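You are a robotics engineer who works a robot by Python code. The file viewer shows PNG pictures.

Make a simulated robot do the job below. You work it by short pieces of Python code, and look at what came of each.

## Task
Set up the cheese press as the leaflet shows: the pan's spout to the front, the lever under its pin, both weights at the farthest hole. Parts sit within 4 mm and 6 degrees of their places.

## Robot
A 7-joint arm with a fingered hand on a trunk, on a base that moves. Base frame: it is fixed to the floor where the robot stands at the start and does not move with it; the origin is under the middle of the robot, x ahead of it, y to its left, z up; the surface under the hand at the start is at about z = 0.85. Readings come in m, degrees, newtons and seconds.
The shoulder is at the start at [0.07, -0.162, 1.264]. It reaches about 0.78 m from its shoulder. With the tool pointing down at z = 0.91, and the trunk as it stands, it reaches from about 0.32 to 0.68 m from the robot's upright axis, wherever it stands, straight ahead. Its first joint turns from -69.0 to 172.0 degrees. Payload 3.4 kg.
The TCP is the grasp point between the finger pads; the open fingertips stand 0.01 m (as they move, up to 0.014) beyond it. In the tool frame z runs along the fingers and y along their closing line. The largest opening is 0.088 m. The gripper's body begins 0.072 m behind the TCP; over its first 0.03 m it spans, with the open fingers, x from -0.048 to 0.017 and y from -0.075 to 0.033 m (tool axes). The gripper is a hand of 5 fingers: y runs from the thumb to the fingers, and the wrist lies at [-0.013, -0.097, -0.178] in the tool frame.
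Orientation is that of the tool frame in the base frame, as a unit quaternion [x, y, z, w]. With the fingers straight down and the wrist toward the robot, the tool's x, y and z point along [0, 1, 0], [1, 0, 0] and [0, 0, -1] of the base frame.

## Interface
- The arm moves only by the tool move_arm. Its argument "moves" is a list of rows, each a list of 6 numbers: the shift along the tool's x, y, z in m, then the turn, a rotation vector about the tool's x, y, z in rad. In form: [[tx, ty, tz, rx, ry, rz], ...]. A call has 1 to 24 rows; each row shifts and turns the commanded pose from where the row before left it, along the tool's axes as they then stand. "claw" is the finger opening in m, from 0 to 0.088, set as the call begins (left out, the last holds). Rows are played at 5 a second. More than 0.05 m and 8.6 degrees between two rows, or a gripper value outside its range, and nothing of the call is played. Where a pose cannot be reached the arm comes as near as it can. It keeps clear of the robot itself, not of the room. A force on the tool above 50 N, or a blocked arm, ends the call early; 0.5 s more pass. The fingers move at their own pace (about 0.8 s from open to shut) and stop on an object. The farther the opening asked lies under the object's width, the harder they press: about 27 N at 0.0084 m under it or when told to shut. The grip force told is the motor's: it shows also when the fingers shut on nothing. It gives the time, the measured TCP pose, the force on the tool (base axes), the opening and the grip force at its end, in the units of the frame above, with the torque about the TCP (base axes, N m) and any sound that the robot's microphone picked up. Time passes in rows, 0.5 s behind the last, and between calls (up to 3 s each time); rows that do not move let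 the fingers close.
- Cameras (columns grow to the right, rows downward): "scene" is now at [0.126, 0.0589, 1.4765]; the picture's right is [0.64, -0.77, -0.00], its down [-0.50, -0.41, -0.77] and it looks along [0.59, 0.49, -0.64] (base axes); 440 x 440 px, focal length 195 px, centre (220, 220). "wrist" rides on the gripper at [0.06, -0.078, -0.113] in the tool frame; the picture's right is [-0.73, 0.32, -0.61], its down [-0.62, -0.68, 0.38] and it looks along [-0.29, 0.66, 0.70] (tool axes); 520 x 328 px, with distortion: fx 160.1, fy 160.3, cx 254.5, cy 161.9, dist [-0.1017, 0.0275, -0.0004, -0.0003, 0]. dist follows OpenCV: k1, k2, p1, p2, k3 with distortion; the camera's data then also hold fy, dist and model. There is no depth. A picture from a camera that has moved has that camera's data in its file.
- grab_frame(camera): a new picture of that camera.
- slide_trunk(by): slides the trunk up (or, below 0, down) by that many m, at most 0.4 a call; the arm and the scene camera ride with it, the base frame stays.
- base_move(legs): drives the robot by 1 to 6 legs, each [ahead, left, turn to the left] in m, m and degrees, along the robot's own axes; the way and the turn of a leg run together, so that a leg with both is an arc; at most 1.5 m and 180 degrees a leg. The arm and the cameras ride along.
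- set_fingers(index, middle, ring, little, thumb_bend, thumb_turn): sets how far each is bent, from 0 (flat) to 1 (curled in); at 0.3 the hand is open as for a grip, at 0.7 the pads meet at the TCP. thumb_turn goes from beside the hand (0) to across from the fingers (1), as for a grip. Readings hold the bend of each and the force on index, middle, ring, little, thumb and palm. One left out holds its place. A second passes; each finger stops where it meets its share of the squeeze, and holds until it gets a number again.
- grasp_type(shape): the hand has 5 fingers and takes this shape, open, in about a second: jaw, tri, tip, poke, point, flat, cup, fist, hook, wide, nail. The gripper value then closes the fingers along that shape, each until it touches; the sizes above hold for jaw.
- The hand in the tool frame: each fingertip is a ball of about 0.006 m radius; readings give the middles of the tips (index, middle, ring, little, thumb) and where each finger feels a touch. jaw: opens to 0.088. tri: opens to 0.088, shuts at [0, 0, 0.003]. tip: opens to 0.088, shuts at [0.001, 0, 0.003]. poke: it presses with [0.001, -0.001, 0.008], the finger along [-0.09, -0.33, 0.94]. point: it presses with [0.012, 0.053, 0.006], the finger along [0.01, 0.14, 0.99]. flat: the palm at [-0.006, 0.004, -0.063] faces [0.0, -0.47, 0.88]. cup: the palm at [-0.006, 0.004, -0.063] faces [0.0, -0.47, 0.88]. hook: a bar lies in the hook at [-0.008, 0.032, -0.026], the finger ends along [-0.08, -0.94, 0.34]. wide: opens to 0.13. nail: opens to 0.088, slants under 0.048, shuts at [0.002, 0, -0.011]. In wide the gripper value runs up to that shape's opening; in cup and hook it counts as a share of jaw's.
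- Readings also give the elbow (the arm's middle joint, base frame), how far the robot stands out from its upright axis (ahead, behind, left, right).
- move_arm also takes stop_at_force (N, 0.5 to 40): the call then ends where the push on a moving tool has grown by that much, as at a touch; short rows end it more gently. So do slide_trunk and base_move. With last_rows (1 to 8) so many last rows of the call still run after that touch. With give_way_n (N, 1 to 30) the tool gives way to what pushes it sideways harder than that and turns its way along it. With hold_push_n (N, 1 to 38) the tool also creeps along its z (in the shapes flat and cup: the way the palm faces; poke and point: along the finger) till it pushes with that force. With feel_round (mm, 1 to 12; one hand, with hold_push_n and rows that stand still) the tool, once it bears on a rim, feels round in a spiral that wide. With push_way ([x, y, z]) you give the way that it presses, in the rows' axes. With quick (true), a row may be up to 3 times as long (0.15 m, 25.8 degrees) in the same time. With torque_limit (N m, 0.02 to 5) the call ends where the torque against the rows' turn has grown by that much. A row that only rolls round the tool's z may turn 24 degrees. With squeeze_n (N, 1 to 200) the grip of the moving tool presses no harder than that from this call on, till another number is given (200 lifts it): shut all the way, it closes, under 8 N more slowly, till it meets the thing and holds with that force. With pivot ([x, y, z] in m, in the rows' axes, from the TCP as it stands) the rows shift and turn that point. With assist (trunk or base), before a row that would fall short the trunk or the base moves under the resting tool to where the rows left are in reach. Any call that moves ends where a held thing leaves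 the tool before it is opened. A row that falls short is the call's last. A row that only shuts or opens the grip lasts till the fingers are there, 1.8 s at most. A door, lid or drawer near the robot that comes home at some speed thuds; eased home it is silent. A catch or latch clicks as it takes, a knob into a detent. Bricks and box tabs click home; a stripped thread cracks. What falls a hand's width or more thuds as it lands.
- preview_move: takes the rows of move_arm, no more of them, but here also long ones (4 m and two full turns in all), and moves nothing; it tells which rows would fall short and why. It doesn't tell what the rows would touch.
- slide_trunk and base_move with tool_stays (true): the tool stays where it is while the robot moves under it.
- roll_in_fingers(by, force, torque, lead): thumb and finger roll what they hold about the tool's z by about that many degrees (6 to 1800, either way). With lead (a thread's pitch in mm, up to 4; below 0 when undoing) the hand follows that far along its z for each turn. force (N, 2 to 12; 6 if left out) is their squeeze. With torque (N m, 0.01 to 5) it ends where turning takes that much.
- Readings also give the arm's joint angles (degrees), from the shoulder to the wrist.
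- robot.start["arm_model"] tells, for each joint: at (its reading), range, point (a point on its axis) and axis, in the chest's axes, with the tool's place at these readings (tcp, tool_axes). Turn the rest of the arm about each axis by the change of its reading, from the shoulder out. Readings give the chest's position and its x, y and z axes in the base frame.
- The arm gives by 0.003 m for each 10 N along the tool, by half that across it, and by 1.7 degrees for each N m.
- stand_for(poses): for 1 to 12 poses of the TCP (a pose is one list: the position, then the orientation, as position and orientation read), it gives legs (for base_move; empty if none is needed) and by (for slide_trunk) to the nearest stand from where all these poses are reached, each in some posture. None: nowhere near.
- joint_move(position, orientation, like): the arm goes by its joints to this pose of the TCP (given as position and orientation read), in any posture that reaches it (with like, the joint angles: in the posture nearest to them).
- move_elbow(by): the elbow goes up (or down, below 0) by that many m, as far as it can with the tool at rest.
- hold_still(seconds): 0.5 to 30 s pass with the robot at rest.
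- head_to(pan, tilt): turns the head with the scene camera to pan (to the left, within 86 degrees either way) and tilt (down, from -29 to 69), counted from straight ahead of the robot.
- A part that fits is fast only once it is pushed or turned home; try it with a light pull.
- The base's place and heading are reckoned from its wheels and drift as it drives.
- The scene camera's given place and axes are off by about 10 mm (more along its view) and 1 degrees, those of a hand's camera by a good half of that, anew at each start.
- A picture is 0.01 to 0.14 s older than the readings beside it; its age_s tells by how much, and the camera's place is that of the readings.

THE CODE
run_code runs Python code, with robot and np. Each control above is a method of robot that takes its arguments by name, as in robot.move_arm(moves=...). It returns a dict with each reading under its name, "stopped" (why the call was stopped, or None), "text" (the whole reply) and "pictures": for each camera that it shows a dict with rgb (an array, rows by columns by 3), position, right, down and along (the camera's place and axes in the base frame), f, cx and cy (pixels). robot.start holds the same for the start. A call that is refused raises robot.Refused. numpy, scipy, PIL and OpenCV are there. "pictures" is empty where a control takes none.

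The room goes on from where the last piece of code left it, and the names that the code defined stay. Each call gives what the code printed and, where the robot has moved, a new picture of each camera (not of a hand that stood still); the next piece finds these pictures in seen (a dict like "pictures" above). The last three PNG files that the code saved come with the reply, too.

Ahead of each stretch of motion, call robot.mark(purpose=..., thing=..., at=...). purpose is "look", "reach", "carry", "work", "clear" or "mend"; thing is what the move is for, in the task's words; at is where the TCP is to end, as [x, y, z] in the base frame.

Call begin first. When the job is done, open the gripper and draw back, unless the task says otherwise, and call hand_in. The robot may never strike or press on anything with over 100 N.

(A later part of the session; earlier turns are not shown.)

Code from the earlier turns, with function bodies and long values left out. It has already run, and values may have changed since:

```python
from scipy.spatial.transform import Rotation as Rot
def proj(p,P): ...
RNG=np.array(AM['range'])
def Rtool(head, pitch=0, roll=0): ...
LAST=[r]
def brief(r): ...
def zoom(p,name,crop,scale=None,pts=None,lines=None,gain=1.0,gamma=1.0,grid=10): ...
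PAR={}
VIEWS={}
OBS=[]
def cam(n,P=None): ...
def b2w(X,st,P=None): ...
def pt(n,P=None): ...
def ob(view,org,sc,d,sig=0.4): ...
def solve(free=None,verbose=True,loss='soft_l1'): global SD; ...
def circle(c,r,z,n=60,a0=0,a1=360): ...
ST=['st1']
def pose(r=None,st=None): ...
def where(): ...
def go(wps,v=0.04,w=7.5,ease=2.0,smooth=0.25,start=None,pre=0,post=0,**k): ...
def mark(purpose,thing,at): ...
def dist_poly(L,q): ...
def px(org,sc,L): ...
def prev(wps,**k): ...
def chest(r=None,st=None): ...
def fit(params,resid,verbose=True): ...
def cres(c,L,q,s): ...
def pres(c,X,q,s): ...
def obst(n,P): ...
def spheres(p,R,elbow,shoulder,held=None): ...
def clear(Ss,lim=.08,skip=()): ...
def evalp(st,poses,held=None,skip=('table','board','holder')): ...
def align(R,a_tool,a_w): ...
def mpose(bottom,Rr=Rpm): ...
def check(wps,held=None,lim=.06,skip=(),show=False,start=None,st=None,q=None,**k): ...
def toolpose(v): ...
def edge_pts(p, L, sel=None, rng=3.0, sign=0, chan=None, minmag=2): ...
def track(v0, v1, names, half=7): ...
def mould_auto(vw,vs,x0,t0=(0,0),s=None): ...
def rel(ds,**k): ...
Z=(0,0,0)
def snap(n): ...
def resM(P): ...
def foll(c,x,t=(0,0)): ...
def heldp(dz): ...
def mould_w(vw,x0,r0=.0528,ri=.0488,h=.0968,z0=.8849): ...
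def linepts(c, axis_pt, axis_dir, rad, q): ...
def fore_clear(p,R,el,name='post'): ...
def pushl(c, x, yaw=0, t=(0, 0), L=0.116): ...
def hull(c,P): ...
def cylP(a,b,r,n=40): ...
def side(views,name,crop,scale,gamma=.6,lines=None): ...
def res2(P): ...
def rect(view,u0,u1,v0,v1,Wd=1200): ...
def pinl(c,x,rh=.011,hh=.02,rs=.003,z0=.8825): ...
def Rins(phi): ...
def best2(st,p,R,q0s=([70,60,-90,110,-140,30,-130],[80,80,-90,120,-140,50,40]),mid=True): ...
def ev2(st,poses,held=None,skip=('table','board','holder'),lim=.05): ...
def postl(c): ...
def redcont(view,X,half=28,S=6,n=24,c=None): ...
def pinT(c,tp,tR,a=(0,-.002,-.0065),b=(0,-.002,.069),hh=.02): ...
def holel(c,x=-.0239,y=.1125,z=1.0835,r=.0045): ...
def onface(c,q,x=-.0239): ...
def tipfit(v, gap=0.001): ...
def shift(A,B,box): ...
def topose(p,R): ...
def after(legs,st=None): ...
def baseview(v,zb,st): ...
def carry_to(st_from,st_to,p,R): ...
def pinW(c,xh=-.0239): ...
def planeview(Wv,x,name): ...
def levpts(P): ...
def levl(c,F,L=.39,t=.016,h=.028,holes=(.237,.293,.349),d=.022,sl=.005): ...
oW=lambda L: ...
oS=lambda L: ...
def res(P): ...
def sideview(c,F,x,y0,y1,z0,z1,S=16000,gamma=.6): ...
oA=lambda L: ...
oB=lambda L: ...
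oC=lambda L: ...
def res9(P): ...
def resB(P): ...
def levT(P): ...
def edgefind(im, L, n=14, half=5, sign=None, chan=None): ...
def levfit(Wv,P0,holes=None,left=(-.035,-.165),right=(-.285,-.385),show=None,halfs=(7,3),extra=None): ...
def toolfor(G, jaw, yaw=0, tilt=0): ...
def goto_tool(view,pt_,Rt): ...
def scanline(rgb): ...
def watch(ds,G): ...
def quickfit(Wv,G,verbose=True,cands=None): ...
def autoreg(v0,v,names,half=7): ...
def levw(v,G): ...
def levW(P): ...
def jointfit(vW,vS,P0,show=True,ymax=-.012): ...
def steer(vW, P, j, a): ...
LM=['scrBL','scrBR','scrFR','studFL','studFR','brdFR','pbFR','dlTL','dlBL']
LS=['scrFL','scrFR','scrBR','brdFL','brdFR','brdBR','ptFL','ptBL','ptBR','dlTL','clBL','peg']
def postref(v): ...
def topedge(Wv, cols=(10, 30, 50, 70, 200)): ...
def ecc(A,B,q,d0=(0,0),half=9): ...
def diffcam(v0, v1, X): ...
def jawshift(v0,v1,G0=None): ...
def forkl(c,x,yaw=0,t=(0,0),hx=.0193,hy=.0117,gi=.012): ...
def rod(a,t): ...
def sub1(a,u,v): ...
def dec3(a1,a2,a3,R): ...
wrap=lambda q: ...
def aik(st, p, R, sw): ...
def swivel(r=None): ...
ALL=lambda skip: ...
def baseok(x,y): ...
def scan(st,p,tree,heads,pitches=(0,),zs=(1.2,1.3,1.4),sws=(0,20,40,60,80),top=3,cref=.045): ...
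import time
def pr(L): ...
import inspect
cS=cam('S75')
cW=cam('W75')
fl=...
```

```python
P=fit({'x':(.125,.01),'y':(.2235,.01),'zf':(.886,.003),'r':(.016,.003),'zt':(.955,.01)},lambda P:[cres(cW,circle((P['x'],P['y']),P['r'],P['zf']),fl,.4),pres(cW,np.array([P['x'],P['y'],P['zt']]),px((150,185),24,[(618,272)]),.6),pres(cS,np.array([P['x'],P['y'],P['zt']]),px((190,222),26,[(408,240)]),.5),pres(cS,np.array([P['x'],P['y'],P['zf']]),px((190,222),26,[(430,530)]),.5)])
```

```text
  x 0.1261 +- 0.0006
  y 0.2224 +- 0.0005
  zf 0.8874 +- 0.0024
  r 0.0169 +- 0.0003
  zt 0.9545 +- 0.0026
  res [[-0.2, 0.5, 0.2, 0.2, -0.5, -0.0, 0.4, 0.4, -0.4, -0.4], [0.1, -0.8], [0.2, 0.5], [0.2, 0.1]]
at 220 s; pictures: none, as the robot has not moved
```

```python
PG=np.array([.1261,.2224])
def gpose(xy,z,R,off=(0.0005,-0.002)):
    return np.array([xy[0],xy[1],z])-R@np.array([off[0],off[1],0])
for h in [-30,-35,-40]:
    R=Rtool(h,0)
    wps=[(gpose(PG,1.02,R),R),(gpose(PG,.915,R),R)]
    print(h); check(wps,skip=('peg',),lim=.08); r=prev(wps)
print(r['text'])
print(LAST[0]['elbow'], b2w(LAST[0]['elbow'],ST[0]))
```

```text
-30
clear {'post': (0.063, 'step', 8, 'sphere', 14), 'holder': (0.043, 'step', 8, 'sphere', 2), 'lever': (0.072, 'step', 8, 'sphere', 13), 'table': (0.074, 'step', 8, 'sphere', 2)} end q [ -66.  147.    5.   89. -140.   19.  -31.] elbow [-0.15  0.15  1.39]
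9 rows: would fall short: row 5, 6, 7, 8, 9 (row 5: joint 1, 2 at its end (1 is at the shoulder); short by 0.022 m and 0.0 degrees; another posture of the arm reaches the last pose; with assist the robot looks for a place from which the rows are in reach)
-35
clear {'post': (0.068, 'step', 8, 'sphere', 14), 'holder': (0.043, 'step', 8, 'sphere', 2), 'table': (0.074, 'step', 8, 'sphere', 2), 'lever': (0.078, 'step', 8, 'sphere', 13)} end q [ -66.  147.    5.   89. -135.   20.  -31.] elbow [-0.15  0.15  1.39]
9 rows: would fall short: row 5, 6, 7, 8, 9 (row 5: joint 1, 2 at its end (1 is at the shoulder); short by 0.027 m and 0.0 degrees; another posture of the arm reaches the last pose; with assist the robot looks for a place from which the rows are in reach)
-40
clear {'post': (0.072, 'step', 8, 'sphere', 14), 'holder': (0.043, 'step', 8, 'sphere', 2), 'board': (0.077, 'step', 8, 'sphere', 3), 'table': (0.074, 'step', 8, 'sphere', 2)} end q [ -66.  147.    5.   89. -131.   20.  -31.] elbow [-0.15  0.15  1.39]
9 rows: would fall short: row 5, 6, 7, 8, 9 (row 5: joint 1, 2 at its end (1 is at the shoulder); short by 0.033 m and 1.0 degrees; another posture of the arm reaches the last pose; with assist the robot looks for a place from which the rows are in reach)
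would fall short: row 5, 6, 7, 8, 9 (row 5: joint 1, 2 at its end (1 is at the shoulder); short by 0.033 m and 1.0 degrees; another posture of the arm reaches the last pose; with assist the robot looks for a place from which the rows are in reach)
fingertips at the last pose, as now bent (base frame): [[0.769, 0.351, 0.912], [0.757, 0.343, 0.912], [0.727, 0.362, 0.962], [0.719, 0.357, 0.968], [0.733, 0.391, 0.913]]
[0.4002, 0.3498, 1.4453] [-0.2015  0.1071  1.4453]
at 220 s; pictures: scene, wrist
```

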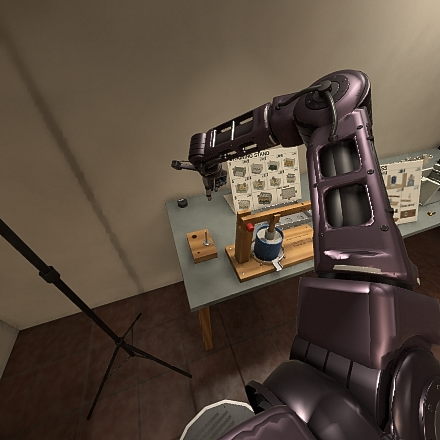

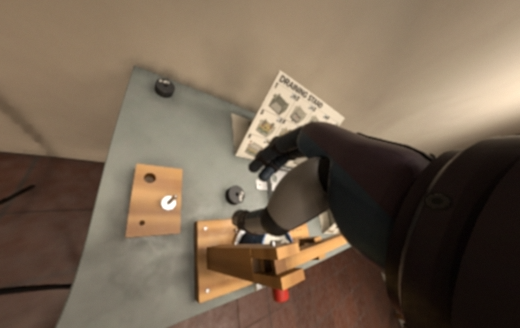

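```python
st=chest(); print(st, LAST[0].get('trunk travel left (down, up)'))
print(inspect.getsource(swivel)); print(RNG)
print('swivel',swivel())
HO=np.array([0,-.2245])
for z in [1.305,1.25,1.2,1.15]:
    for sw in [45,60,75,90]:
        out=[]
        for p_,R_ in [(gpose(PG,.915,Rtool(-35,0)),Rtool(-35,0)),(gpose(PG,1.2,Rtool(-35,0)),Rtool(-35,0)),(gpose(HO,1.14,Rtool(-45,0)),Rtool(-45,0))]:
            s=[a for a in aik((*st[:3],z),p_,R_,sw) if a[1][5]>0 and a[1][4]<-20 and a[1][6]<30 and a[1][1]>0]
            if s:
                m,q,el,sh=s[0]; c=clear([spheres(p_,R_,el,sh)[6:]],.1,skip=('peg',)); cm=min([(v[0],k) for k,v in c.items()]+[(.1,'')])
                out.append((round(m),q.round().astype(int).tolist(),cm))
            else: out.append(None)
        print(z,sw,out)
```

```text
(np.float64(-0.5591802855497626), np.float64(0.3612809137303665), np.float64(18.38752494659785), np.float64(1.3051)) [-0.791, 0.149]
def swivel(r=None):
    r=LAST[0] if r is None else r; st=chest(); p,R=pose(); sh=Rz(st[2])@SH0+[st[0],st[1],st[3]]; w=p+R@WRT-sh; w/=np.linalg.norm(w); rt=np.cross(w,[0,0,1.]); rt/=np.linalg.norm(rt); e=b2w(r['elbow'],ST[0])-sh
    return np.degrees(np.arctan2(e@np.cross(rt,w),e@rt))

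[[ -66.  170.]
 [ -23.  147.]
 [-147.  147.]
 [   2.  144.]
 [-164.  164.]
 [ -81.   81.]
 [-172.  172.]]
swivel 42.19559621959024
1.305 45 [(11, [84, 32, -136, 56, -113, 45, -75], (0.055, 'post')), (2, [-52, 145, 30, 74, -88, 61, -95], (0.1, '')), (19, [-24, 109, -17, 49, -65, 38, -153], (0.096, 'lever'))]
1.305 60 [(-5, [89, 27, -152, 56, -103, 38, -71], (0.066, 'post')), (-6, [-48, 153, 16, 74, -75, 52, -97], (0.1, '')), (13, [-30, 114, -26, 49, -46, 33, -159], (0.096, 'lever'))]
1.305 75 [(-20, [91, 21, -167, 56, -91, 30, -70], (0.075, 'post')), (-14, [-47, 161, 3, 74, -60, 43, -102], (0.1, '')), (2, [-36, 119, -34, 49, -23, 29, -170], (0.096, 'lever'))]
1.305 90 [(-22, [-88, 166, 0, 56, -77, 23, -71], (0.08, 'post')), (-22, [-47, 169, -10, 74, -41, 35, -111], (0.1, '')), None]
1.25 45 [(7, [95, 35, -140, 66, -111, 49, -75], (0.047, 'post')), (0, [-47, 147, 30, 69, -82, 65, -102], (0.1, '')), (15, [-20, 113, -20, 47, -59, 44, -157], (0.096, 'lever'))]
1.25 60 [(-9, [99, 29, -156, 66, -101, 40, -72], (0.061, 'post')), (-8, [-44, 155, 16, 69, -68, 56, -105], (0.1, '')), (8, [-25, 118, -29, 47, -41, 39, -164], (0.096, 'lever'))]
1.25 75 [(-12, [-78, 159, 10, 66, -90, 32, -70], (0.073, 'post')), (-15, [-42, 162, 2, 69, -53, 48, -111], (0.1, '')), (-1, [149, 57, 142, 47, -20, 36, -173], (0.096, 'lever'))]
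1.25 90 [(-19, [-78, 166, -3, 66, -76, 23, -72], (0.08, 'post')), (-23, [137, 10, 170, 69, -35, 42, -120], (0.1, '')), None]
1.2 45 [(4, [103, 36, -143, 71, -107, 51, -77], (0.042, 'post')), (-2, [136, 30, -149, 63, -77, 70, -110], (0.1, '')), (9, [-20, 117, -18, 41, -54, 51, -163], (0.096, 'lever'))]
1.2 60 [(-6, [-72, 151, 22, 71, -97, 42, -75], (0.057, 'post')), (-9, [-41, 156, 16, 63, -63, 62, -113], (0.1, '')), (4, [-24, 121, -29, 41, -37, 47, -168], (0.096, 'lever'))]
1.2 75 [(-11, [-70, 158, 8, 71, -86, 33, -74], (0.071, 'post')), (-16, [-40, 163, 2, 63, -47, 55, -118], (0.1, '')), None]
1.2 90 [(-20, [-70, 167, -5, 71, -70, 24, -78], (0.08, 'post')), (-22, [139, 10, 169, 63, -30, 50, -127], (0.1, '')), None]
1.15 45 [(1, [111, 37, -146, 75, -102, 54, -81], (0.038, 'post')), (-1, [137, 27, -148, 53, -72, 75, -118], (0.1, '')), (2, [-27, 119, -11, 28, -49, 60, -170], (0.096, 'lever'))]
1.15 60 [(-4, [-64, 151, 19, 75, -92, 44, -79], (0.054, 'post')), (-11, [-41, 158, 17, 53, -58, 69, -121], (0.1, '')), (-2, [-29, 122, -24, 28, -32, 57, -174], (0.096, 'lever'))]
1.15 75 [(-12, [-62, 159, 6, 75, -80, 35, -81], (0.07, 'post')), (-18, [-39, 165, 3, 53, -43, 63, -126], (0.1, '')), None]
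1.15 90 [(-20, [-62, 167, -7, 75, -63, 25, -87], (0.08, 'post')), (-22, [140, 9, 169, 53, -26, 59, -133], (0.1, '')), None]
at 220 s; pictures: none, as the robot has not moved
```

```python
def sc2(st,p,tree,heads,pitches=(0,),zs=(1.2,1.3,1.4),sws=(20,35,50,65,80),top=1,cref=.045,off=(0.0005,-0.002)):
    out=[]
    for z in zs:
        for h in heads:
            for pi in pitches:
                R=Rtool(h,pi)
                for sw in sws:
                    s=[a for a in aik((*st[:3],z),p,R,sw) if a[1][5]>10 and a[1][4]<-20 and a[1][6]<30 and a[1][1]>95]
                    if not s or s[0][0]<2: continue
                    m,q,el,sh=s[0]; S=spheres(np.array(p),R,el,sh)[6:]; cl=(tree.query(S[:,:3])[0]-S[:,3]).min()
                    out.append((round(min(m/15,cl/cref)+.05*min(m/15,2)+.05*min(cl/cref,2),2),z,h,pi,sw,round(m),round(float(cl),3),q.round().astype(int).tolist()))
    out.sort(key=lambda a:-a[0]); return out[:top]
TRp=ALL(('peg','holder','table')); TRl=ALL(('peg','lever','table'))
t0=time.time()
for b in [(-.559,.361,18.4),(-.5,.33,18.4),(-.45,.33,18.4),(-.45,.33,30),(-.5,.36,30),(-.45,.28,30),(-.45,.28,40),(-.4,.3,30)]:
    print(b,baseok(b[0],b[1]))
    print('   pick',sc2(b,np.r_[PG,.915],TRp,(-20,-35,-50),zs=(1.1,1.15,1.2,1.25,1.3)))
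    print('   put ',sc2(b,np.r_[HO,1.135],TRl,(-30,-45,-60),zs=(1.2,1.25,1.3,1.35),sws=(0,20,35,50)))
print(time.time()-t0)
```

```text
(-0.559, 0.361, 18.4) 0.16876237956620982
   pick [(np.float64(0.31), 1.1, -20, 0, 50, 4, 0.027, [-57, 143, 24, 80, -95, 43, -96])]
   put  [(np.float64(2.54), 1.3, -60, 0, 50, 35, 0.18, [-30, 112, -15, 51, -73, 42, -129])]
(-0.5, 0.33, 18.4) 0.11820327196995678
   pick [(np.float64(0.32), 1.15, -20, 0, 50, 4, 0.02, [-58, 143, 24, 97, -114, 46, -71])]
   put  [(np.float64(2.84), 1.35, -45, 0, 35, 40, 0.181, [27, 107, -60, 78, -100, 36, -124])]
(-0.45, 0.33, 18.4) 0.07042393626536864
   pick [(np.float64(0.43), 1.15, -20, 0, 50, 6, 0.022, [-53, 141, 21, 111, -121, 51, -60])]
   put  [(np.float64(2.49), 1.35, -60, 0, 35, 34, 0.18, [37, 113, -70, 90, -112, 46, -99])]
(-0.45, 0.33, 30) 0.07042393626536864
   pick [(np.float64(0.94), 1.15, -35, 0, 50, 15, 0.038, [-44, 132, 9, 115, -117, 59, -49])]
   put  [(np.float64(1.75), 1.35, -60, 0, 50, 24, 0.18, [40, 123, -90, 88, -104, 32, -100])]
(-0.5, 0.36, 30) 0.11100520829801253
   pick [(np.float64(1.1), 1.15, -50, 0, 50, 15, 0.054, [-51, 132, 13, 98, -104, 62, -54])]
   put  [(np.float64(2.47), 1.35, -60, 0, 35, 34, 0.18, [54, 113, -89, 68, -99, 42, -119])]
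(-0.45, 0.28, 30) 0.08927061708065698
   pick [(np.float64(0.66), 1.15, -35, 0, 50, 9, 0.034, [-50, 138, 17, 112, -112, 62, -46])]
   put  [(np.float64(1.61), 1.35, -60, 0, 35, 22, 0.18, [54, 125, -90, 100, -118, 48, -92])]
(-0.45, 0.28, 40) 0.08927061708065698
   pick [(np.float64(1.04), 1.2, -35, 0, 50, 16, 0.042, [-50, 125, 7, 115, -123, 62, -39])]
   put  [(np.float64(1.01), 1.35, -60, 0, 50, 13, 0.18, [49, 134, -101, 97, -113, 33, -90])]
(-0.4, 0.3, 30) 0.03557738089497098
   pick [(np.float64(0.84), 1.15, -35, 0, 50, 11, 0.037, [-44, 136, 12, 126, -118, 65, -37])]
   put  [(np.float64(1.15), 1.35, -60, 0, 50, 15, 0.18, [43, 132, -95, 103, -119, 33, -86])]
2.663296699523926
at 220 s; pictures: none, as the robot has not moved
```

```python
for b in [(-.559,.361,25),(-.559,.361,32),(-.559,.361,40),(-.52,.35,32),(-.52,.33,38),(-.5,.3,38),(-.5,.3,45),(-.48,.25,45),(-.5,.25,38)]:
    print(b,round(baseok(b[0],b[1]),3))
    for z in (1.15,1.2,1.25,1.3):
        print('   pick',sc2(b,np.r_[PG,.915],TRp,(-20,-35,-50),zs=(z,),sws=(35,42,50,58)),' put ',sc2(b,np.r_[HO,1.135],TRl,(-30,-45,-60),zs=(z,),sws=(20,35,50)))
```

```text
(-0.559, 0.361, 25) 0.169
   pick [(np.float64(0.61), 1.15, -20, 0, 58, 8, 0.038, [-56, 139, 12, 84, -102, 35, -84])]  put  [(np.float64(1.55), 1.15, -60, 0, 50, 21, 0.18, [-14, 119, -30, 33, -55, 60, -151])]
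   pick []  put  [(np.float64(2.11), 1.2, -60, 0, 50, 29, 0.18, [-8, 117, -36, 43, -61, 52, -143])]
   pick []  put  [(np.float64(2.44), 1.25, -60, 0, 50, 34, 0.18, [-7, 113, -39, 49, -66, 46, -137])]
   pick []  put  [(np.float64(2.73), 1.3, -60, 0, 50, 38, 0.18, [-8, 109, -39, 51, -72, 41, -131])]
(-0.559, 0.361, 32) 0.169
   pick [(np.float64(0.98), 1.15, -35, 0, 58, 13, 0.056, [-52, 134, 6, 85, -101, 44, -73])]  put  [(np.float64(1.3), 1.15, -60, 0, 35, 17, 0.18, [6, 114, -37, 28, -68, 64, -154])]
   pick [(np.float64(0.54), 1.2, -20, 0, 58, 7, 0.041, [-59, 129, 8, 85, -115, 33, -74])]  put  [(np.float64(1.82), 1.2, -60, 0, 50, 25, 0.18, [9, 116, -55, 41, -58, 52, -147])]
   pick []  put  [(np.float64(2.26), 1.25, -60, 0, 50, 31, 0.18, [13, 113, -61, 47, -64, 46, -141])]
   pick []  put  [(np.float64(2.6), 1.3, -60, 0, 50, 36, 0.18, [17, 109, -66, 49, -69, 41, -136])]
(-0.559, 0.361, 40) 0.169
   pick [(np.float64(1.43), 1.15, -35, 0, 58, 21, 0.058, [-41, 126, -7, 89, -104, 43, -71])]  put  []
   pick [(np.float64(1.06), 1.2, -20, 0, 58, 19, 0.043, [-47, 121, -5, 89, -119, 32, -72])]  put  [(np.float64(1.52), 1.2, -60, 0, 35, 20, 0.18, [35, 115, -69, 34, -70, 57, -152])]
   pick [(np.float64(0.32), 1.25, -20, 0, 58, 4, 0.045, [-62, 118, 6, 84, -127, 32, -66])]  put  [(np.float64(1.98), 1.25, -60, 0, 35, 27, 0.18, [45, 114, -79, 41, -75, 52, -145])]
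   pick []  put  [(np.float64(2.29), 1.3, -60, 0, 35, 31, 0.18, [54, 112, -89, 43, -80, 47, -141])]
(-0.52, 0.35, 32) 0.133
   pick [(np.float64(1.02), 1.15, -35, 0, 50, 18, 0.041, [-48, 129, 9, 97, -110, 53, -64])]  put  [(np.float64(1.62), 1.15, -60, 0, 35, 22, 0.18, [26, 124, -56, 54, -73, 59, -142])]
   pick [(np.float64(0.92), 1.2, -20, 0, 58, 13, 0.039, [-53, 130, 4, 97, -125, 37, -61])]  put  [(np.float64(1.84), 1.2, -60, 0, 35, 25, 0.18, [32, 122, -63, 60, -79, 54, -135])]
   pick []  put  [(np.float64(2.04), 1.25, -60, 0, 35, 28, 0.18, [38, 119, -70, 64, -85, 50, -129])]
   pick []  put  [(np.float64(2.27), 1.3, -60, 0, 35, 31, 0.18, [45, 116, -79, 66, -92, 46, -124])]
(-0.52, 0.33, 38) 0.137
   pick [(np.float64(1.3), 1.15, -50, 0, 50, 19, 0.053, [-46, 127, 7, 95, -103, 62, -55])]  put  [(np.float64(1.32), 1.15, -60, 0, 35, 17, 0.18, [35, 130, -67, 59, -74, 59, -140])]
   pick [(np.float64(1.05), 1.2, -35, 0, 58, 14, 0.057, [-52, 128, 2, 97, -116, 47, -53])]  put  [(np.float64(1.45), 1.2, -45, 0, 20, 19, 0.181, [55, 127, -72, 63, -83, 56, -153])]
   pick [(np.float64(0.4), 1.25, -20, 0, 58, 5, 0.041, [-61, 123, 6, 95, -134, 39, -53])]  put  [(np.float64(1.68), 1.25, -60, 0, 20, 23, 0.18, [60, 124, -78, 69, -99, 58, -127])]
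   pick []  put  [(np.float64(1.83), 1.3, -60, 0, 20, 25, 0.18, [68, 122, -88, 70, -104, 55, -123])]
(-0.5, 0.3, 38) 0.128
   pick [(np.float64(1.2), 1.15, -50, 0, 50, 16, 0.049, [-48, 130, 10, 100, -103, 65, -49])]  put  [(np.float64(1.05), 1.15, -60, 0, 20, 14, 0.18, [49, 133, -63, 74, -90, 67, -129])]
   pick [(np.float64(0.98), 1.2, -35, 0, 58, 13, 0.054, [-53, 131, 4, 102, -117, 50, -47])]  put  [(np.float64(1.17), 1.2, -60, 0, 20, 15, 0.18, [55, 132, -71, 79, -96, 64, -124])]
   pick [(np.float64(0.34), 1.25, -20, 0, 58, 4, 0.038, [-62, 126, 7, 100, -135, 44, -47])]  put  [(np.float64(1.29), 1.25, -60, 0, 20, 17, 0.18, [61, 130, -79, 82, -103, 60, -119])]
   pick []  put  [(np.float64(1.43), 1.3, -60, 0, 20, 19, 0.18, [68, 128, -88, 84, -109, 57, -114])]
(-0.5, 0.3, 45) 0.128
   pick [(np.float64(1.31), 1.15, -50, 0, 58, 18, 0.066, [-37, 129, -8, 103, -101, 57, -46])]  put  [(np.float64(0.69), 1.15, -60, 0, 20, 8, 0.18, [54, 139, -71, 70, -89, 66, -134])]
   pick [(np.float64(1.39), 1.2, -35, 0, 58, 23, 0.056, [-43, 124, -8, 105, -120, 50, -45])]  put  [(np.float64(0.73), 1.2, -60, 0, 20, 9, 0.18, [59, 138, -78, 75, -95, 62, -128])]
   pick [(np.float64(0.96), 1.25, -20, 0, 58, 14, 0.039, [-52, 118, -4, 103, -139, 44, -46])]  put  [(np.float64(0.82), 1.25, -60, 0, 20, 10, 0.18, [65, 137, -85, 79, -101, 59, -123])]
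   pick []  put  [(np.float64(1.05), 1.3, -60, 0, 50, 14, 0.18, [46, 133, -99, 80, -88, 35, -115])]
(-0.48, 0.25, 45) 0.13
   pick [(np.float64(1.06), 1.15, -35, 0, 58, 14, 0.047, [-38, 133, -5, 111, -110, 54, -45])]  put  []
   pick [(np.float64(1.25), 1.2, -35, 0, 58, 17, 0.053, [-49, 130, 0, 108, -117, 54, -39])]  put  [(np.float64(0.28), 1.2, -60, 0, 20, 3, 0.18, [60, 144, -76, 93, -99, 65, -116])]
   pick [(np.float64(0.59), 1.25, -20, 0, 58, 8, 0.036, [-58, 124, 3, 107, -136, 49, -40])]  put  [(np.float64(0.39), 1.25, -60, 0, 20, 4, 0.18, [65, 143, -83, 96, -106, 62, -111])]
   pick []  put  [(np.float64(0.62), 1.3, -60, 0, 50, 7, 0.18, [44, 140, -96, 97, -101, 37, -97])]
(-0.5, 0.25, 38) 0.147
   pick [(np.float64(0.84), 1.15, -50, 0, 50, 11, 0.043, [-54, 136, 18, 96, -99, 67, -47])]  put  [(np.float64(0.81), 1.15, -60, 0, 20, 10, 0.18, [48, 136, -60, 86, -93, 71, -118])]
   pick [(np.float64(0.79), 1.2, -20, 0, 58, 11, 0.032, [-55, 134, 7, 103, -123, 46, -50])]  put  [(np.float64(1.0), 1.2, -60, 0, 20, 13, 0.18, [54, 134, -68, 91, -100, 68, -113])]
   pick []  put  [(np.float64(1.16), 1.25, -60, 0, 20, 15, 0.18, [60, 132, -76, 94, -107, 65, -107])]
   pick []  put  [(np.float64(1.33), 1.3, -60, 0, 20, 18, 0.18, [66, 129, -85, 96, -114, 62, -103])]
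at 220 s; pictures: none, as the robot has not moved
```

```python
st=chest(); p0,R0=pose()
for dz in [.16,.19,.21]:
  for h in [-25,-33,-42]:
    R=Rtool(h,0)
    wps=[(gpose(PG,1.165-dz-.01,R),R),(gpose(PG,.915,R),R)]
    print(dz,h); check(wps,skip=('peg','holder','table','board'),lim=.08,st=(*st[:3],st[3]-dz),start=(p0-[0,0,dz],R0))
    r=prev([(w[0]+[0,0,dz],w[1]) for w in wps])
```

```text
0.16 -25
clear {'post': (0.028, 'step', 4, 'sphere', 15), 'pin': (0.048, 'step', 4, 'sphere', 15), 'lever': (0.044, 'step', 4, 'sphere', 15)} end q [ -66.  141.   32.   77. -103.   47.  -88.] elbow [-0.16  0.13  1.23]
5 rows: every row is in reach
0.16 -33
clear {'post': (0.039, 'step', 3, 'sphere', 15), 'pin': (0.061, 'step', 4, 'sphere', 15), 'lever': (0.054, 'step', 4, 'sphere', 15)} end q [ -66.  145.   29.   75. -100.   50.  -82.] elbow [-0.16  0.15  1.23]
5 rows: every row is in reach
0.16 -42
clear {'post': (0.05, 'step', 4, 'sphere', 15), 'pin': (0.064, 'step', 0, 'sphere', 6), 'lever': (0.063, 'step', 4, 'sphere', 15)} end q [-66. 147.  28.  74. -96.  53. -75.] elbow [-0.15  0.16  1.23]
5 rows: would fall short: row 5 (row 5: joint 1, 2 at its end (1 is at the shoulder); short by 0.008 m and 0.0 degrees; another posture of the arm reaches the last pose; with assist the robot looks for a place from which the rows are in reach)
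0.19 -25
clear {'post': (0.024, 'step', 4, 'sphere', 15), 'pin': (0.042, 'step', 4, 'sphere', 15), 'lever': (0.04, 'step', 4, 'sphere', 15)} end q [ -62.  140.   33.   78. -101.   50.  -92.] elbow [-0.17  0.13  1.21]
5 rows: every row is in reach
0.19 -33
clear {'post': (0.032, 'step', 4, 'sphere', 15), 'pin': (0.049, 'step', 4, 'sphere', 16), 'lever': (0.046, 'step', 4, 'sphere', 15)} end q [ -64.  142.   34.   76. -100.   55.  -86.] elbow [-0.16  0.14  1.21]
5 rows: every row is in reach
0.19 -42
clear {'post': (0.041, 'step', 4, 'sphere', 16), 'pin': (0.056, 'step', 4, 'sphere', 16), 'lever': (0.055, 'step', 4, 'sphere', 15)} end q [-65. 144.  35.  73. -98.  61. -80.] elbow [-0.16  0.15  1.2 ]
5 rows: every row is in reach
0.21 -25
clear {'post': (0.022, 'step', 3, 'sphere', 15), 'pin': (0.038, 'step', 3, 'sphere', 15), 'lever': (0.037, 'step', 3, 'sphere', 15)} end q [ -60.  140.   34.   78. -100.   52.  -94.] elbow [-0.17  0.13  1.2 ]
4 rows: every row is in reach
0.21 -33
clear {'post': (0.03, 'step', 3, 'sphere', 15), 'pin': (0.045, 'step', 3, 'sphere', 16), 'lever': (0.044, 'step', 3, 'sphere', 15)} end q [-61. 142.  35.  76. -99.  57. -88.] elbow [-0.17  0.14  1.2 ]
4 rows: every row is in reach
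0.21 -42
clear {'post': (0.038, 'step', 3, 'sphere', 16), 'pin': (0.052, 'step', 3, 'sphere', 16), 'lever': (0.053, 'step', 3, 'sphere', 15)} end q [-63. 144.  36.  73. -96.  63. -82.] elbow [-0.16  0.15  1.19]
4 rows: every row is in reach
at 220 s; pictures: scene, wrist
```

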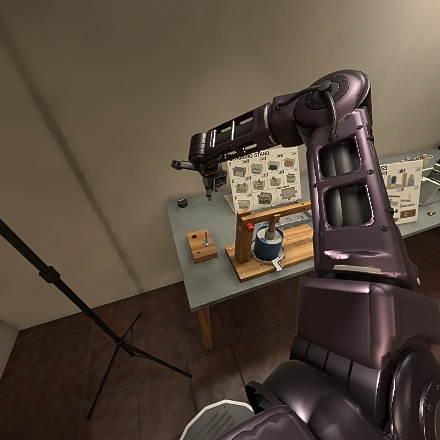

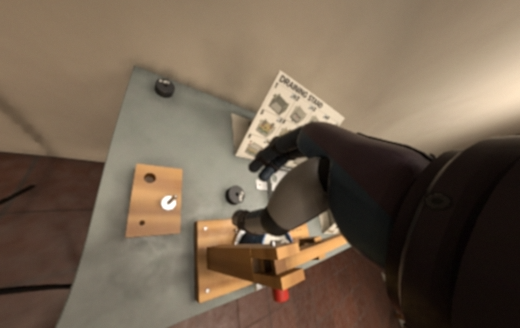

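```python
mark('reach','peg',np.r_[PG,.915])
r=robot.slide_trunk(by=-0.18); brief(r); where(); print(chest(),swivel())
snap(76)
cW=cam('W76'); cS=cam('S76')
zoom(cW,'a.png',(0,0,520,328),2,pts=proj(cW,np.array([np.r_[PG,.9545]]+[pt(n) for n in ['scrBL','hFL','hFR','hBR','hBL','w1']])),lines=[proj(cW,circle(PG,.0169,.8874))],grid=50)
zoom(cS,'b.png',(0,0,440,440),2,grid=50)
```

```text
stopped: None | time 223.0 | position [0.702, 0.3628, 0.9863] | force [0.3, -0.1, -0.1] | wrist_torque [-0.05, 0.04, -0.01] | width 0.0388 | grip_force 0.1 | finger forces [0.0, 0.1, 0.1, 0.0, 0.0, 0.1] | joint angles [-47.7, 137.7, 27.8, 90.8, -98.6, 60.0, -84.4] | elbow [0.4019, 0.3459, 1.2688] | robot x, y, heading [0.1228, 0.6966, 2.4] | trunk travel left (down, up) [-0.611, 0.329]
  at [0.085  0.2027 0.9863] head/pitch/roll [-33.3  -0.4   0. ]
(np.float64(-0.5617499172004145), np.float64(0.3626251581947286), np.float64(18.38752494659785), np.float64(1.127)) 41.62136895951753
a.png origin 0 0 scale 2
b.png origin 0 0 scale 2
at 223 s; pictures: scene, wrist, a.png, b.png
```

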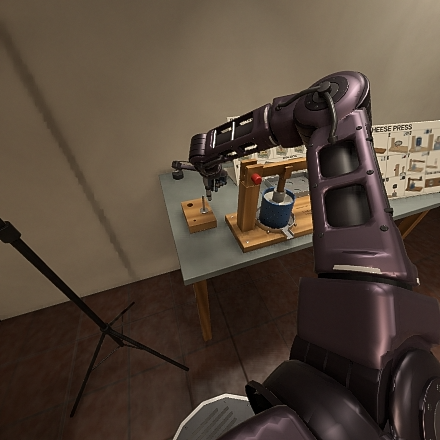

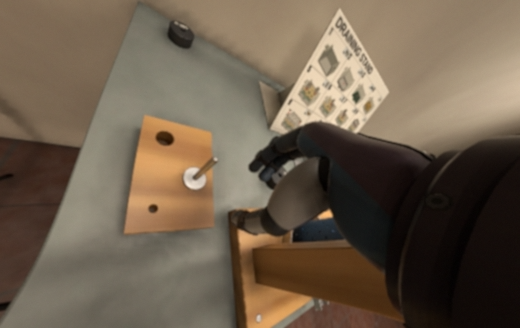

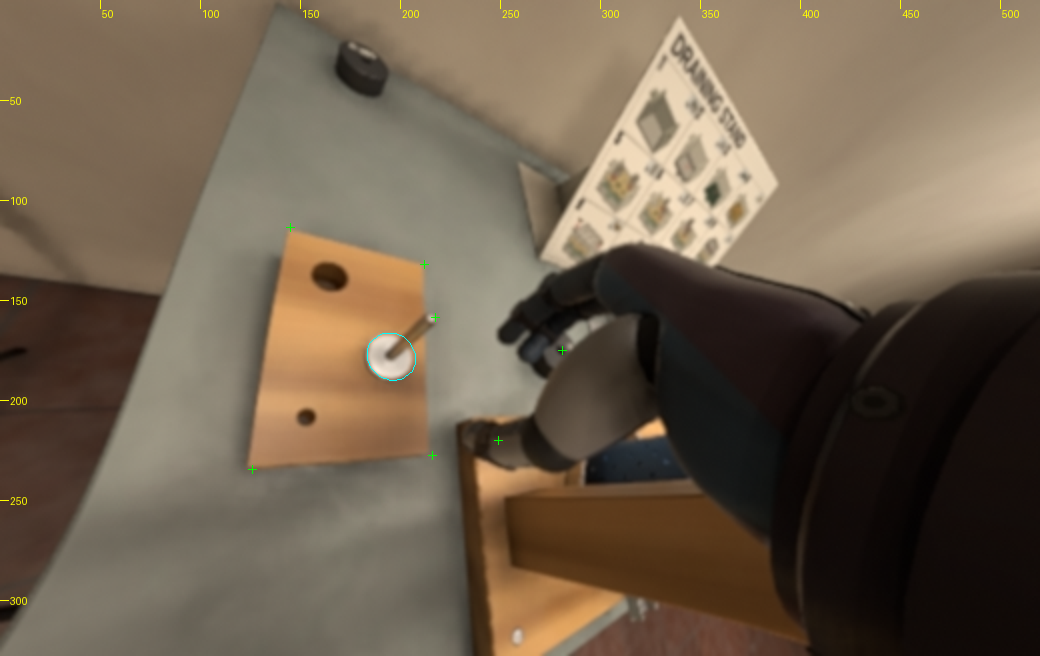

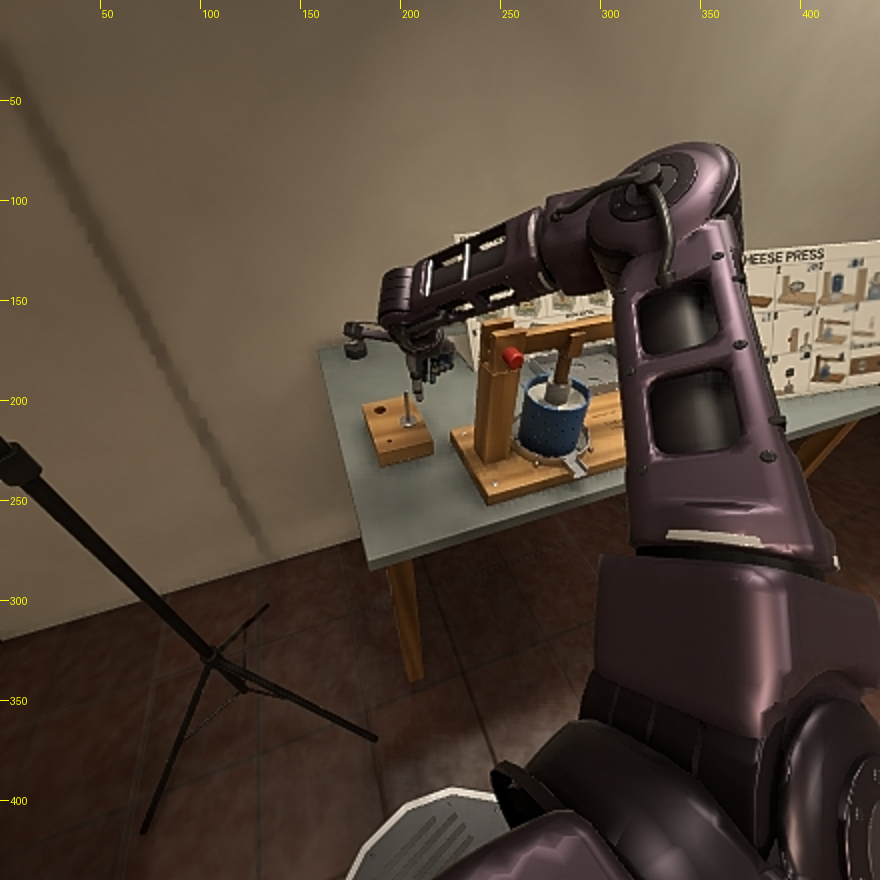

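```python
zoom(cW,'a.png',(175,148,230,198),20,lines=[proj(cW,circle(PG,.0169,.8874))])
zoom(cS,'b.png',(188,188,222,222),26)
```

```text
a.png origin 175 148 scale 20
b.png origin 188 188 scale 26
at 223 s; pictures: a.png, b.png
```

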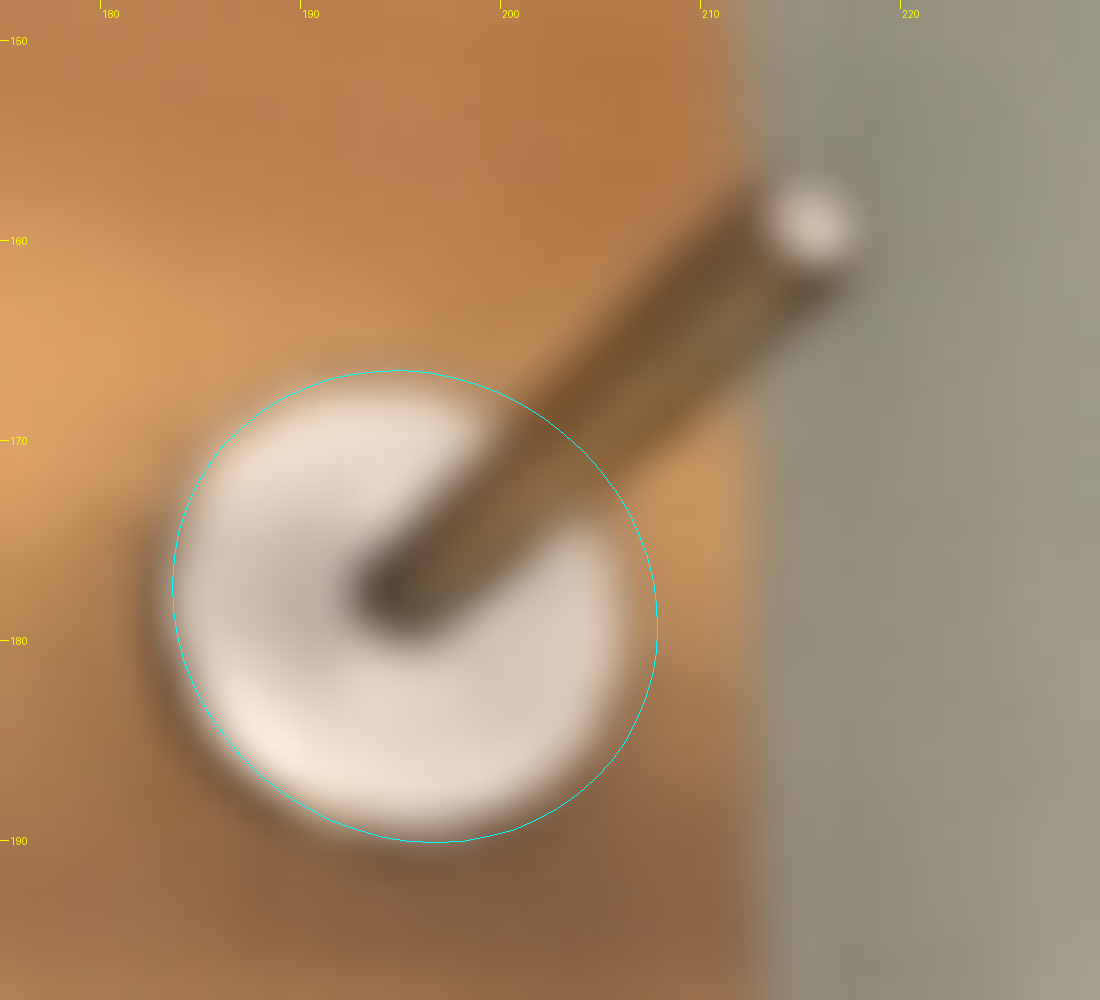

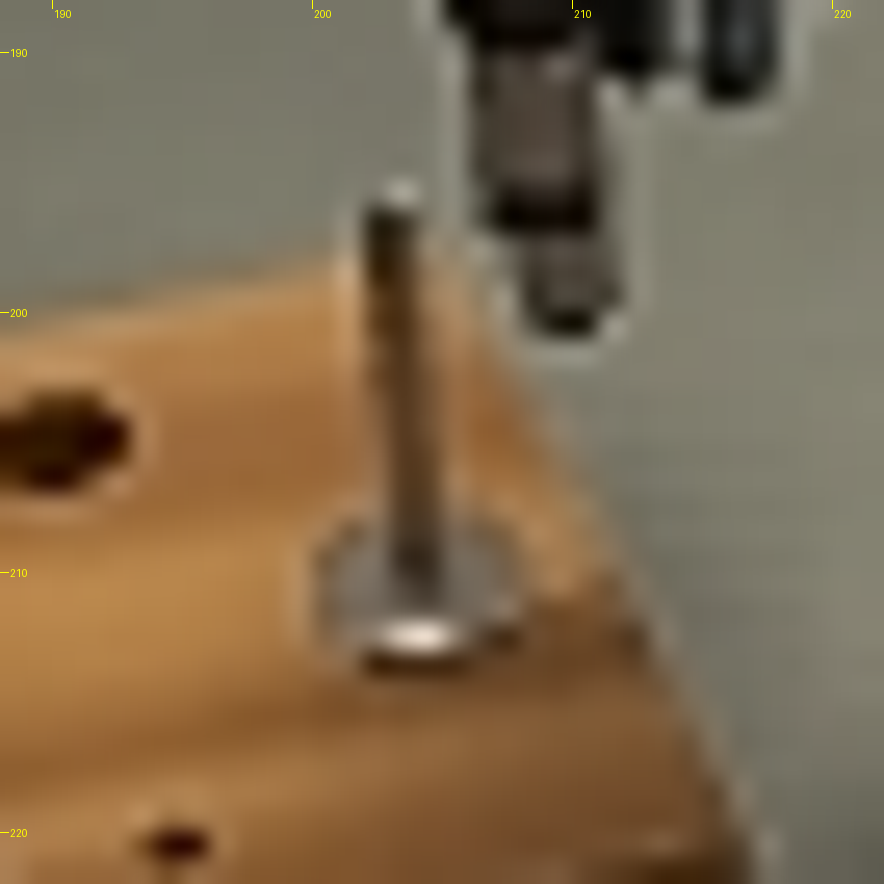

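```python
o=(175,148)
fl2=px(o,20,[(160,600),(185,490),(260,400),(370,378),(470,402),(620,580),(618,660),(575,760),(490,820),(400,834),(300,805),(210,730)])
rod2=px(o,20,[(440,485),(540,385),(640,290),(740,185),(500,590),(600,505),(720,400),(830,310)])
def pegl(c,b,a,r=.0035,rf=.016,L=.068,th=.004):
    # b: flange top centre, a: unit axis (up)
    return hull(c,cylP(b-a*th,b,rf)),hull(c,cylP(b,b+a*L,r))
c75=cam('W75'); cS75=cam('S75')
def res(P):
    b=np.array([P['x'],P['y'],P['zf']]); t=np.array([P['x'],P['y'],P['zt']])
    f,rd=pegl(cW,b,Z,P['r'],P['rf'],P['zt']-P['zf'],.003); f5,_=pegl(c75,b,Z,P['r'],P['rf']+.0006,.06,.003)
    return [dist_poly(f,fl2)/.4,dist_poly(rd,rod2)/.4,pres(cW,t,px(o,20,[(815,222)]),.4),dist_poly(f5,fl)/.5,pres(c75,t,px((150,185),24,[(618,272)]),.6),
      pres(cS,t,px((188,188),26,[(392,198)]),.5),pres(cS,b,px((188,188),26,[(417,582)]),.5),pres(cS75,t,px((190,222),26,[(408,240)]),.5)]
P=fit({'x':(.126,.01),'y':(.2224,.01),'zf':(.886,.003),'rf':(.016,.003),'r':(.0035,.001),'zt':(.955,.01)},res)
PEG=P; PG=np.array([P['x'],P['y']])
for h in [-36]:
    R=Rtool(h,0)
    wps=[(gpose(PG,.972,R),R),(gpose(PG,.918,R),R)]
    check(wps,skip=('peg',),lim=.08); r=prev(wps,v=.025)
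```

```text
Traceback (most recent call last):
  File "code32", line 9, in fit
    s=least_squares(f,x0,x_scale=sg,loss='soft_l1',f_scale=2); sd=U(np.sqrt(np.diag(np.linalg.inv(s.jac.T@s.jac)))); P=U(s.x)
  File "code32", line 8, in <lambda>
    f=lambda x:np.concatenate([np.ravel(a) for a in resid(U(x))]+[(x-x0)/sg])
                                                    ~~~~~^^^^^^
  File "code194", line 10, in res
    f,rd=pegl(cW,b,Z,P['r'],P['rf'],P['zt']-P['zf'],.003); f5,_=pegl(c75,b,Z,P['r'],P['rf']+.0006,.06,.003)
         ~~~~^^^^^^^^^^^^^^^^^^^^^^^^^^^^^^^^^^^^^^^^^^^^
  File "code194", line 6, in pegl
    return hull(c,cylP(b-a*th,b,rf)),hull(c,cylP(b,b+a*L,r))
                         ~^~~
TypeError: can't multiply sequence by non-int of type 'float'
at 223 s; pictures: none, as the robot has not moved
```

```python
print(Z); UP=np.array([0,0,1.])
def res(P):
    b=np.array([P['x'],P['y'],P['zf']]); t=np.array([P['x'],P['y'],P['zt']])
    f,rd=pegl(cW,b,UP,P['r'],P['rf'],P['zt']-P['zf'],.003); f5,_=pegl(c75,b,UP,P['r'],P['rf']+.0006,.06,.003)
    return [dist_poly(f,fl2)/.4,dist_poly(rd,rod2)/.4,pres(cW,t,px(o,20,[(815,222)]),.4),dist_poly(f5,fl)/.5,pres(c75,t,px((150,185),24,[(618,272)]),.6),
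      pres(cS,t,px((188,188),26,[(392,198)]),.5),pres(cS,b,px((188,188),26,[(417,582)]),.5),pres(cS75,t,px((190,222),26,[(408,240)]),.5)]
P=fit({'x':(.126,.01),'y':(.2224,.01),'zf':(.886,.003),'rf':(.016,.003),'r':(.0035,.001),'zt':(.955,.01)},res)
PEG=P; PG=np.array([P['x'],P['y']])
for h in [-36]:
    R=Rtool(h,0)
    wps=[(gpose(PG,.972,R),R),(gpose(PG,.918,R),R)]
    check(wps,skip=('peg',),lim=.08); r=prev(wps,v=.025)
```

```text
(0, 0, 0)
  x 0.127 +- 0.0005
  y 0.2229 +- 0.0005
  zf 0.8857 +- 0.0016
  rf 0.016 +- 0.0002
  r 0.004 +- 0.0002
  zt 0.9516 +- 0.0012
  res [[-0.1, -0.6, -1.6, -0.1, 0.8, 0.8, 1.0, -0.1, -0.3, -0.1, 0.4, 0.5], [0.1, -0.1, 0.2, -0.5, 0.3, 0.1, 0.2, -0.4], [0.4, -0.5], [1.0, 0.1, 0.3, 0.0, -0.7, -1.2, -1.5, -0.9, 0.5, 0.9], [-0.8, -1.1], [-0.6, 1.1], [-0.2, 0.7], [-0.1, 1.2]]
clear {'post': (0.038, 'step', 4, 'sphere', 15), 'pin': (0.056, 'step', 4, 'sphere', 16), 'lever': (0.052, 'step', 4, 'sphere', 15), 'holder': (0.046, 'step', 4, 'sphere', 2), 'table': (0.077, 'step', 4, 'sphere', 2)} end q [-66. 143.  34.  74. -99.  56. -84.] elbow [-0.16  0.15  1.21]
6 rows: every row is in reach
at 223 s; pictures: scene, wrist
```

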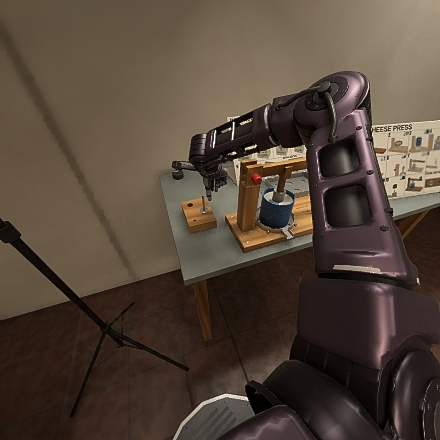

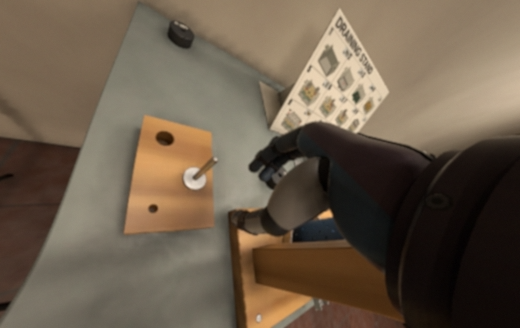

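```python
for v_ in ['W41','W42','W46','W47','W48','W60','W76']:
    p_=VIEWS[v_][0]; Rr=Rot.from_quat(p_['r_orientation']).as_matrix()
    print(v_,((np.array(p_['r_fingertips'])-p_['r_position'])@Rr).round(4).tolist())
print(LAST[0]['text'])
```

```text
W41 [[-0.5712, -0.6708, 0.9559], [-0.5764, -0.6868, 0.9566], [-0.6044, -0.6913, 1.0113], [-0.6085, -0.6995, 1.0159], [-0.617, -0.6668, 0.9571]]
W42 [[-0.3103, -0.4847, 1.1277], [-0.3132, -0.4987, 1.1272], [-0.3419, -0.5072, 1.1857], [-0.345, -0.5158, 1.1894], [-0.355, -0.4806, 1.1275]]
W46 [[-0.4739, -0.66, 0.9519], [-0.4758, -0.6745, 0.9511], [-0.5124, -0.6846, 1.0005], [-0.5148, -0.6932, 1.0056], [-0.534, -0.6599, 0.9521]]
W47 [[-0.4887, -0.6597, 0.9191], [-0.4913, -0.6748, 0.9201], [-0.5087, -0.6859, 0.9742], [-0.5107, -0.6947, 0.979], [-0.5154, -0.6652, 0.9214]]
W48 [[-1.1326, 0.5847, 0.1485], [-1.1439, 0.5831, 0.1393], [-1.193, 0.6098, 0.1616], [-1.2031, 0.6095, 0.1582], [-1.1372, 0.6087, 0.1351]]
W60 [[0.4828, -1.016, 0.7955], [0.4826, -1.0299, 0.7954], [0.4605, -1.0453, 0.8498], [0.4576, -1.0542, 0.8545], [0.4597, -1.0186, 0.7976]]
W76 [[-0.7464, -0.192, 0.9834], [-0.7577, -0.201, 0.9834], [-0.789, -0.1855, 1.0333], [-0.7963, -0.1906, 1.0393], [-0.7864, -0.1565, 0.9847]]
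time: 223.0
position: [0.702, 0.3628, 0.9863]
orientation: [0.938, 0.348, -0.001, -0.003]
force: [0.3, -0.1, -0.1]
wrist_torque: [-0.05, 0.04, -0.01]
width: 0.0388
grip_force: 0.1
shape: tri
bend: [0.51, 0.52, 0.95, 0.96, 0.51, 1.0]
finger forces: [0.0, 0.1, 0.1, 0.0, 0.0, 0.1]
fingertips: [[0.0071, 0.0264, 0.004], [-0.0074, 0.0258, 0.004], [-0.0212, -0.0061, -0.046], [-0.03, -0.007, -0.0519], [-0.0001, -0.0266, 0.0024]]
joint angles: [-47.7, 137.7, 27.8, 90.8, -98.6, 60.0, -84.4]
elbow: [0.4019, 0.3459, 1.2688]
trunk travel left (down, up): [-0.611, 0.329]
robot x, y, heading: [0.1228, 0.6966, 2.4]
stands out: [0.604, 0.261, 0.261, 0.437]
chest position: [0.1243, 0.6947, 1.127]
chest axes: [[0.9992, 0.0394, -0.0008], [-0.0394, 0.9992, 0.002], [0.0009, -0.0019, 1.0]]
head pan, tilt: [-38.1, 42.0]
at 223 s; pictures: none, as the robot has not moved
```

```python
for v_ in ['W41','W46','W47','W48','W50','W55','W60','W76']:
    p_=VIEWS[v_][0]; a=np.array(p_['r_fingertips']); print(v_,a[[0,1,4]].tolist())
```

```text
W41 [[0.0078, 0.0209, 0.0041], [-0.009, 0.0202, 0.0034], [-0.0007, -0.0243, 0.0031]]
W46 [[0.0068, 0.0296, 0.0022], [-0.0078, 0.0293, 0.003], [0.0001, -0.0301, 0.002]]
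W47 [[0.0074, 0.0107, 0.0041], [-0.0079, 0.0097, 0.0031], [-0.0009, -0.0153, 0.0017]]
W48 [[0.0067, 0.0108, 0.0039], [-0.0078, 0.0092, 0.0024], [0.0005, -0.0163, 0.0019]]
W50 [[0.0079, 0.0108, 0.0037], [-0.0082, 0.0095, 0.0029], [-0.0005, -0.0146, 0.0029]]
W55 [[0.0081, 0.0302, 0.0048], [-0.0083, 0.0293, 0.0028], [-0.0001, -0.0304, 0.0022]]
W60 [[0.0087, 0.0096, 0.004], [-0.0049, 0.0125, 0.0031], [0.001, -0.0124, 0.0017]]
W76 [[0.0071, 0.0264, 0.004], [-0.0074, 0.0258, 0.004], [-0.0001, -0.0266, 0.0024]]
at 223 s; pictures: none, as the robot has not moved
```

```python
RG8=Rtool(-35,0); OFF=(0.0,0.0005)
wps=[(gpose(PG,.972,RG8,OFF),RG8),(gpose(PG,.915,RG8,OFF),RG8)]
r=prev(wps,v=.025)
r=go(wps,v=.025,claw=.028,post=1)
snap(77); cW=cam('W77')
f,rd=pegl(cW,np.r_[PG,PEG['zf']],UP,.004,.016,.066,.003)
zoom(cW,'a.png',(195,130,325,250),9,lines=[f,rd])
zoom(cam('S77'),'b.png',(150,130,300,260),7)
```

```text
6 rows: every row is in reach
stopped: None | time 224.6 | position [0.7456, 0.3713, 0.9141] | force [0.1, -0.1, -0.2] | wrist_torque [-0.03, -0.02, 0.03] | width 0.0261 | grip_force 0.2 | finger forces [0.0, 0.0, 0.0, 0.0, 0.0, 0.0] | joint angles [-63.4, 145.5, 29.0, 76.5, -97.9, 52.8, -81.2] | elbow [0.4556, 0.3847, 1.2241] | robot x, y, heading [0.1228, 0.6966, 2.4] | trunk travel left (down, up) [-0.611, 0.329]
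   extra: {"joints allow a turn about the tool's z of": [10.0, -50.0]}
  at [0.1246 0.2229 0.9141] head/pitch/roll [-35.    0.    0.1]
a.png origin 195 130 scale 9
b.png origin 150 130 scale 7
at 225 s; pictures: scene, wrist, a.png, b.png
```

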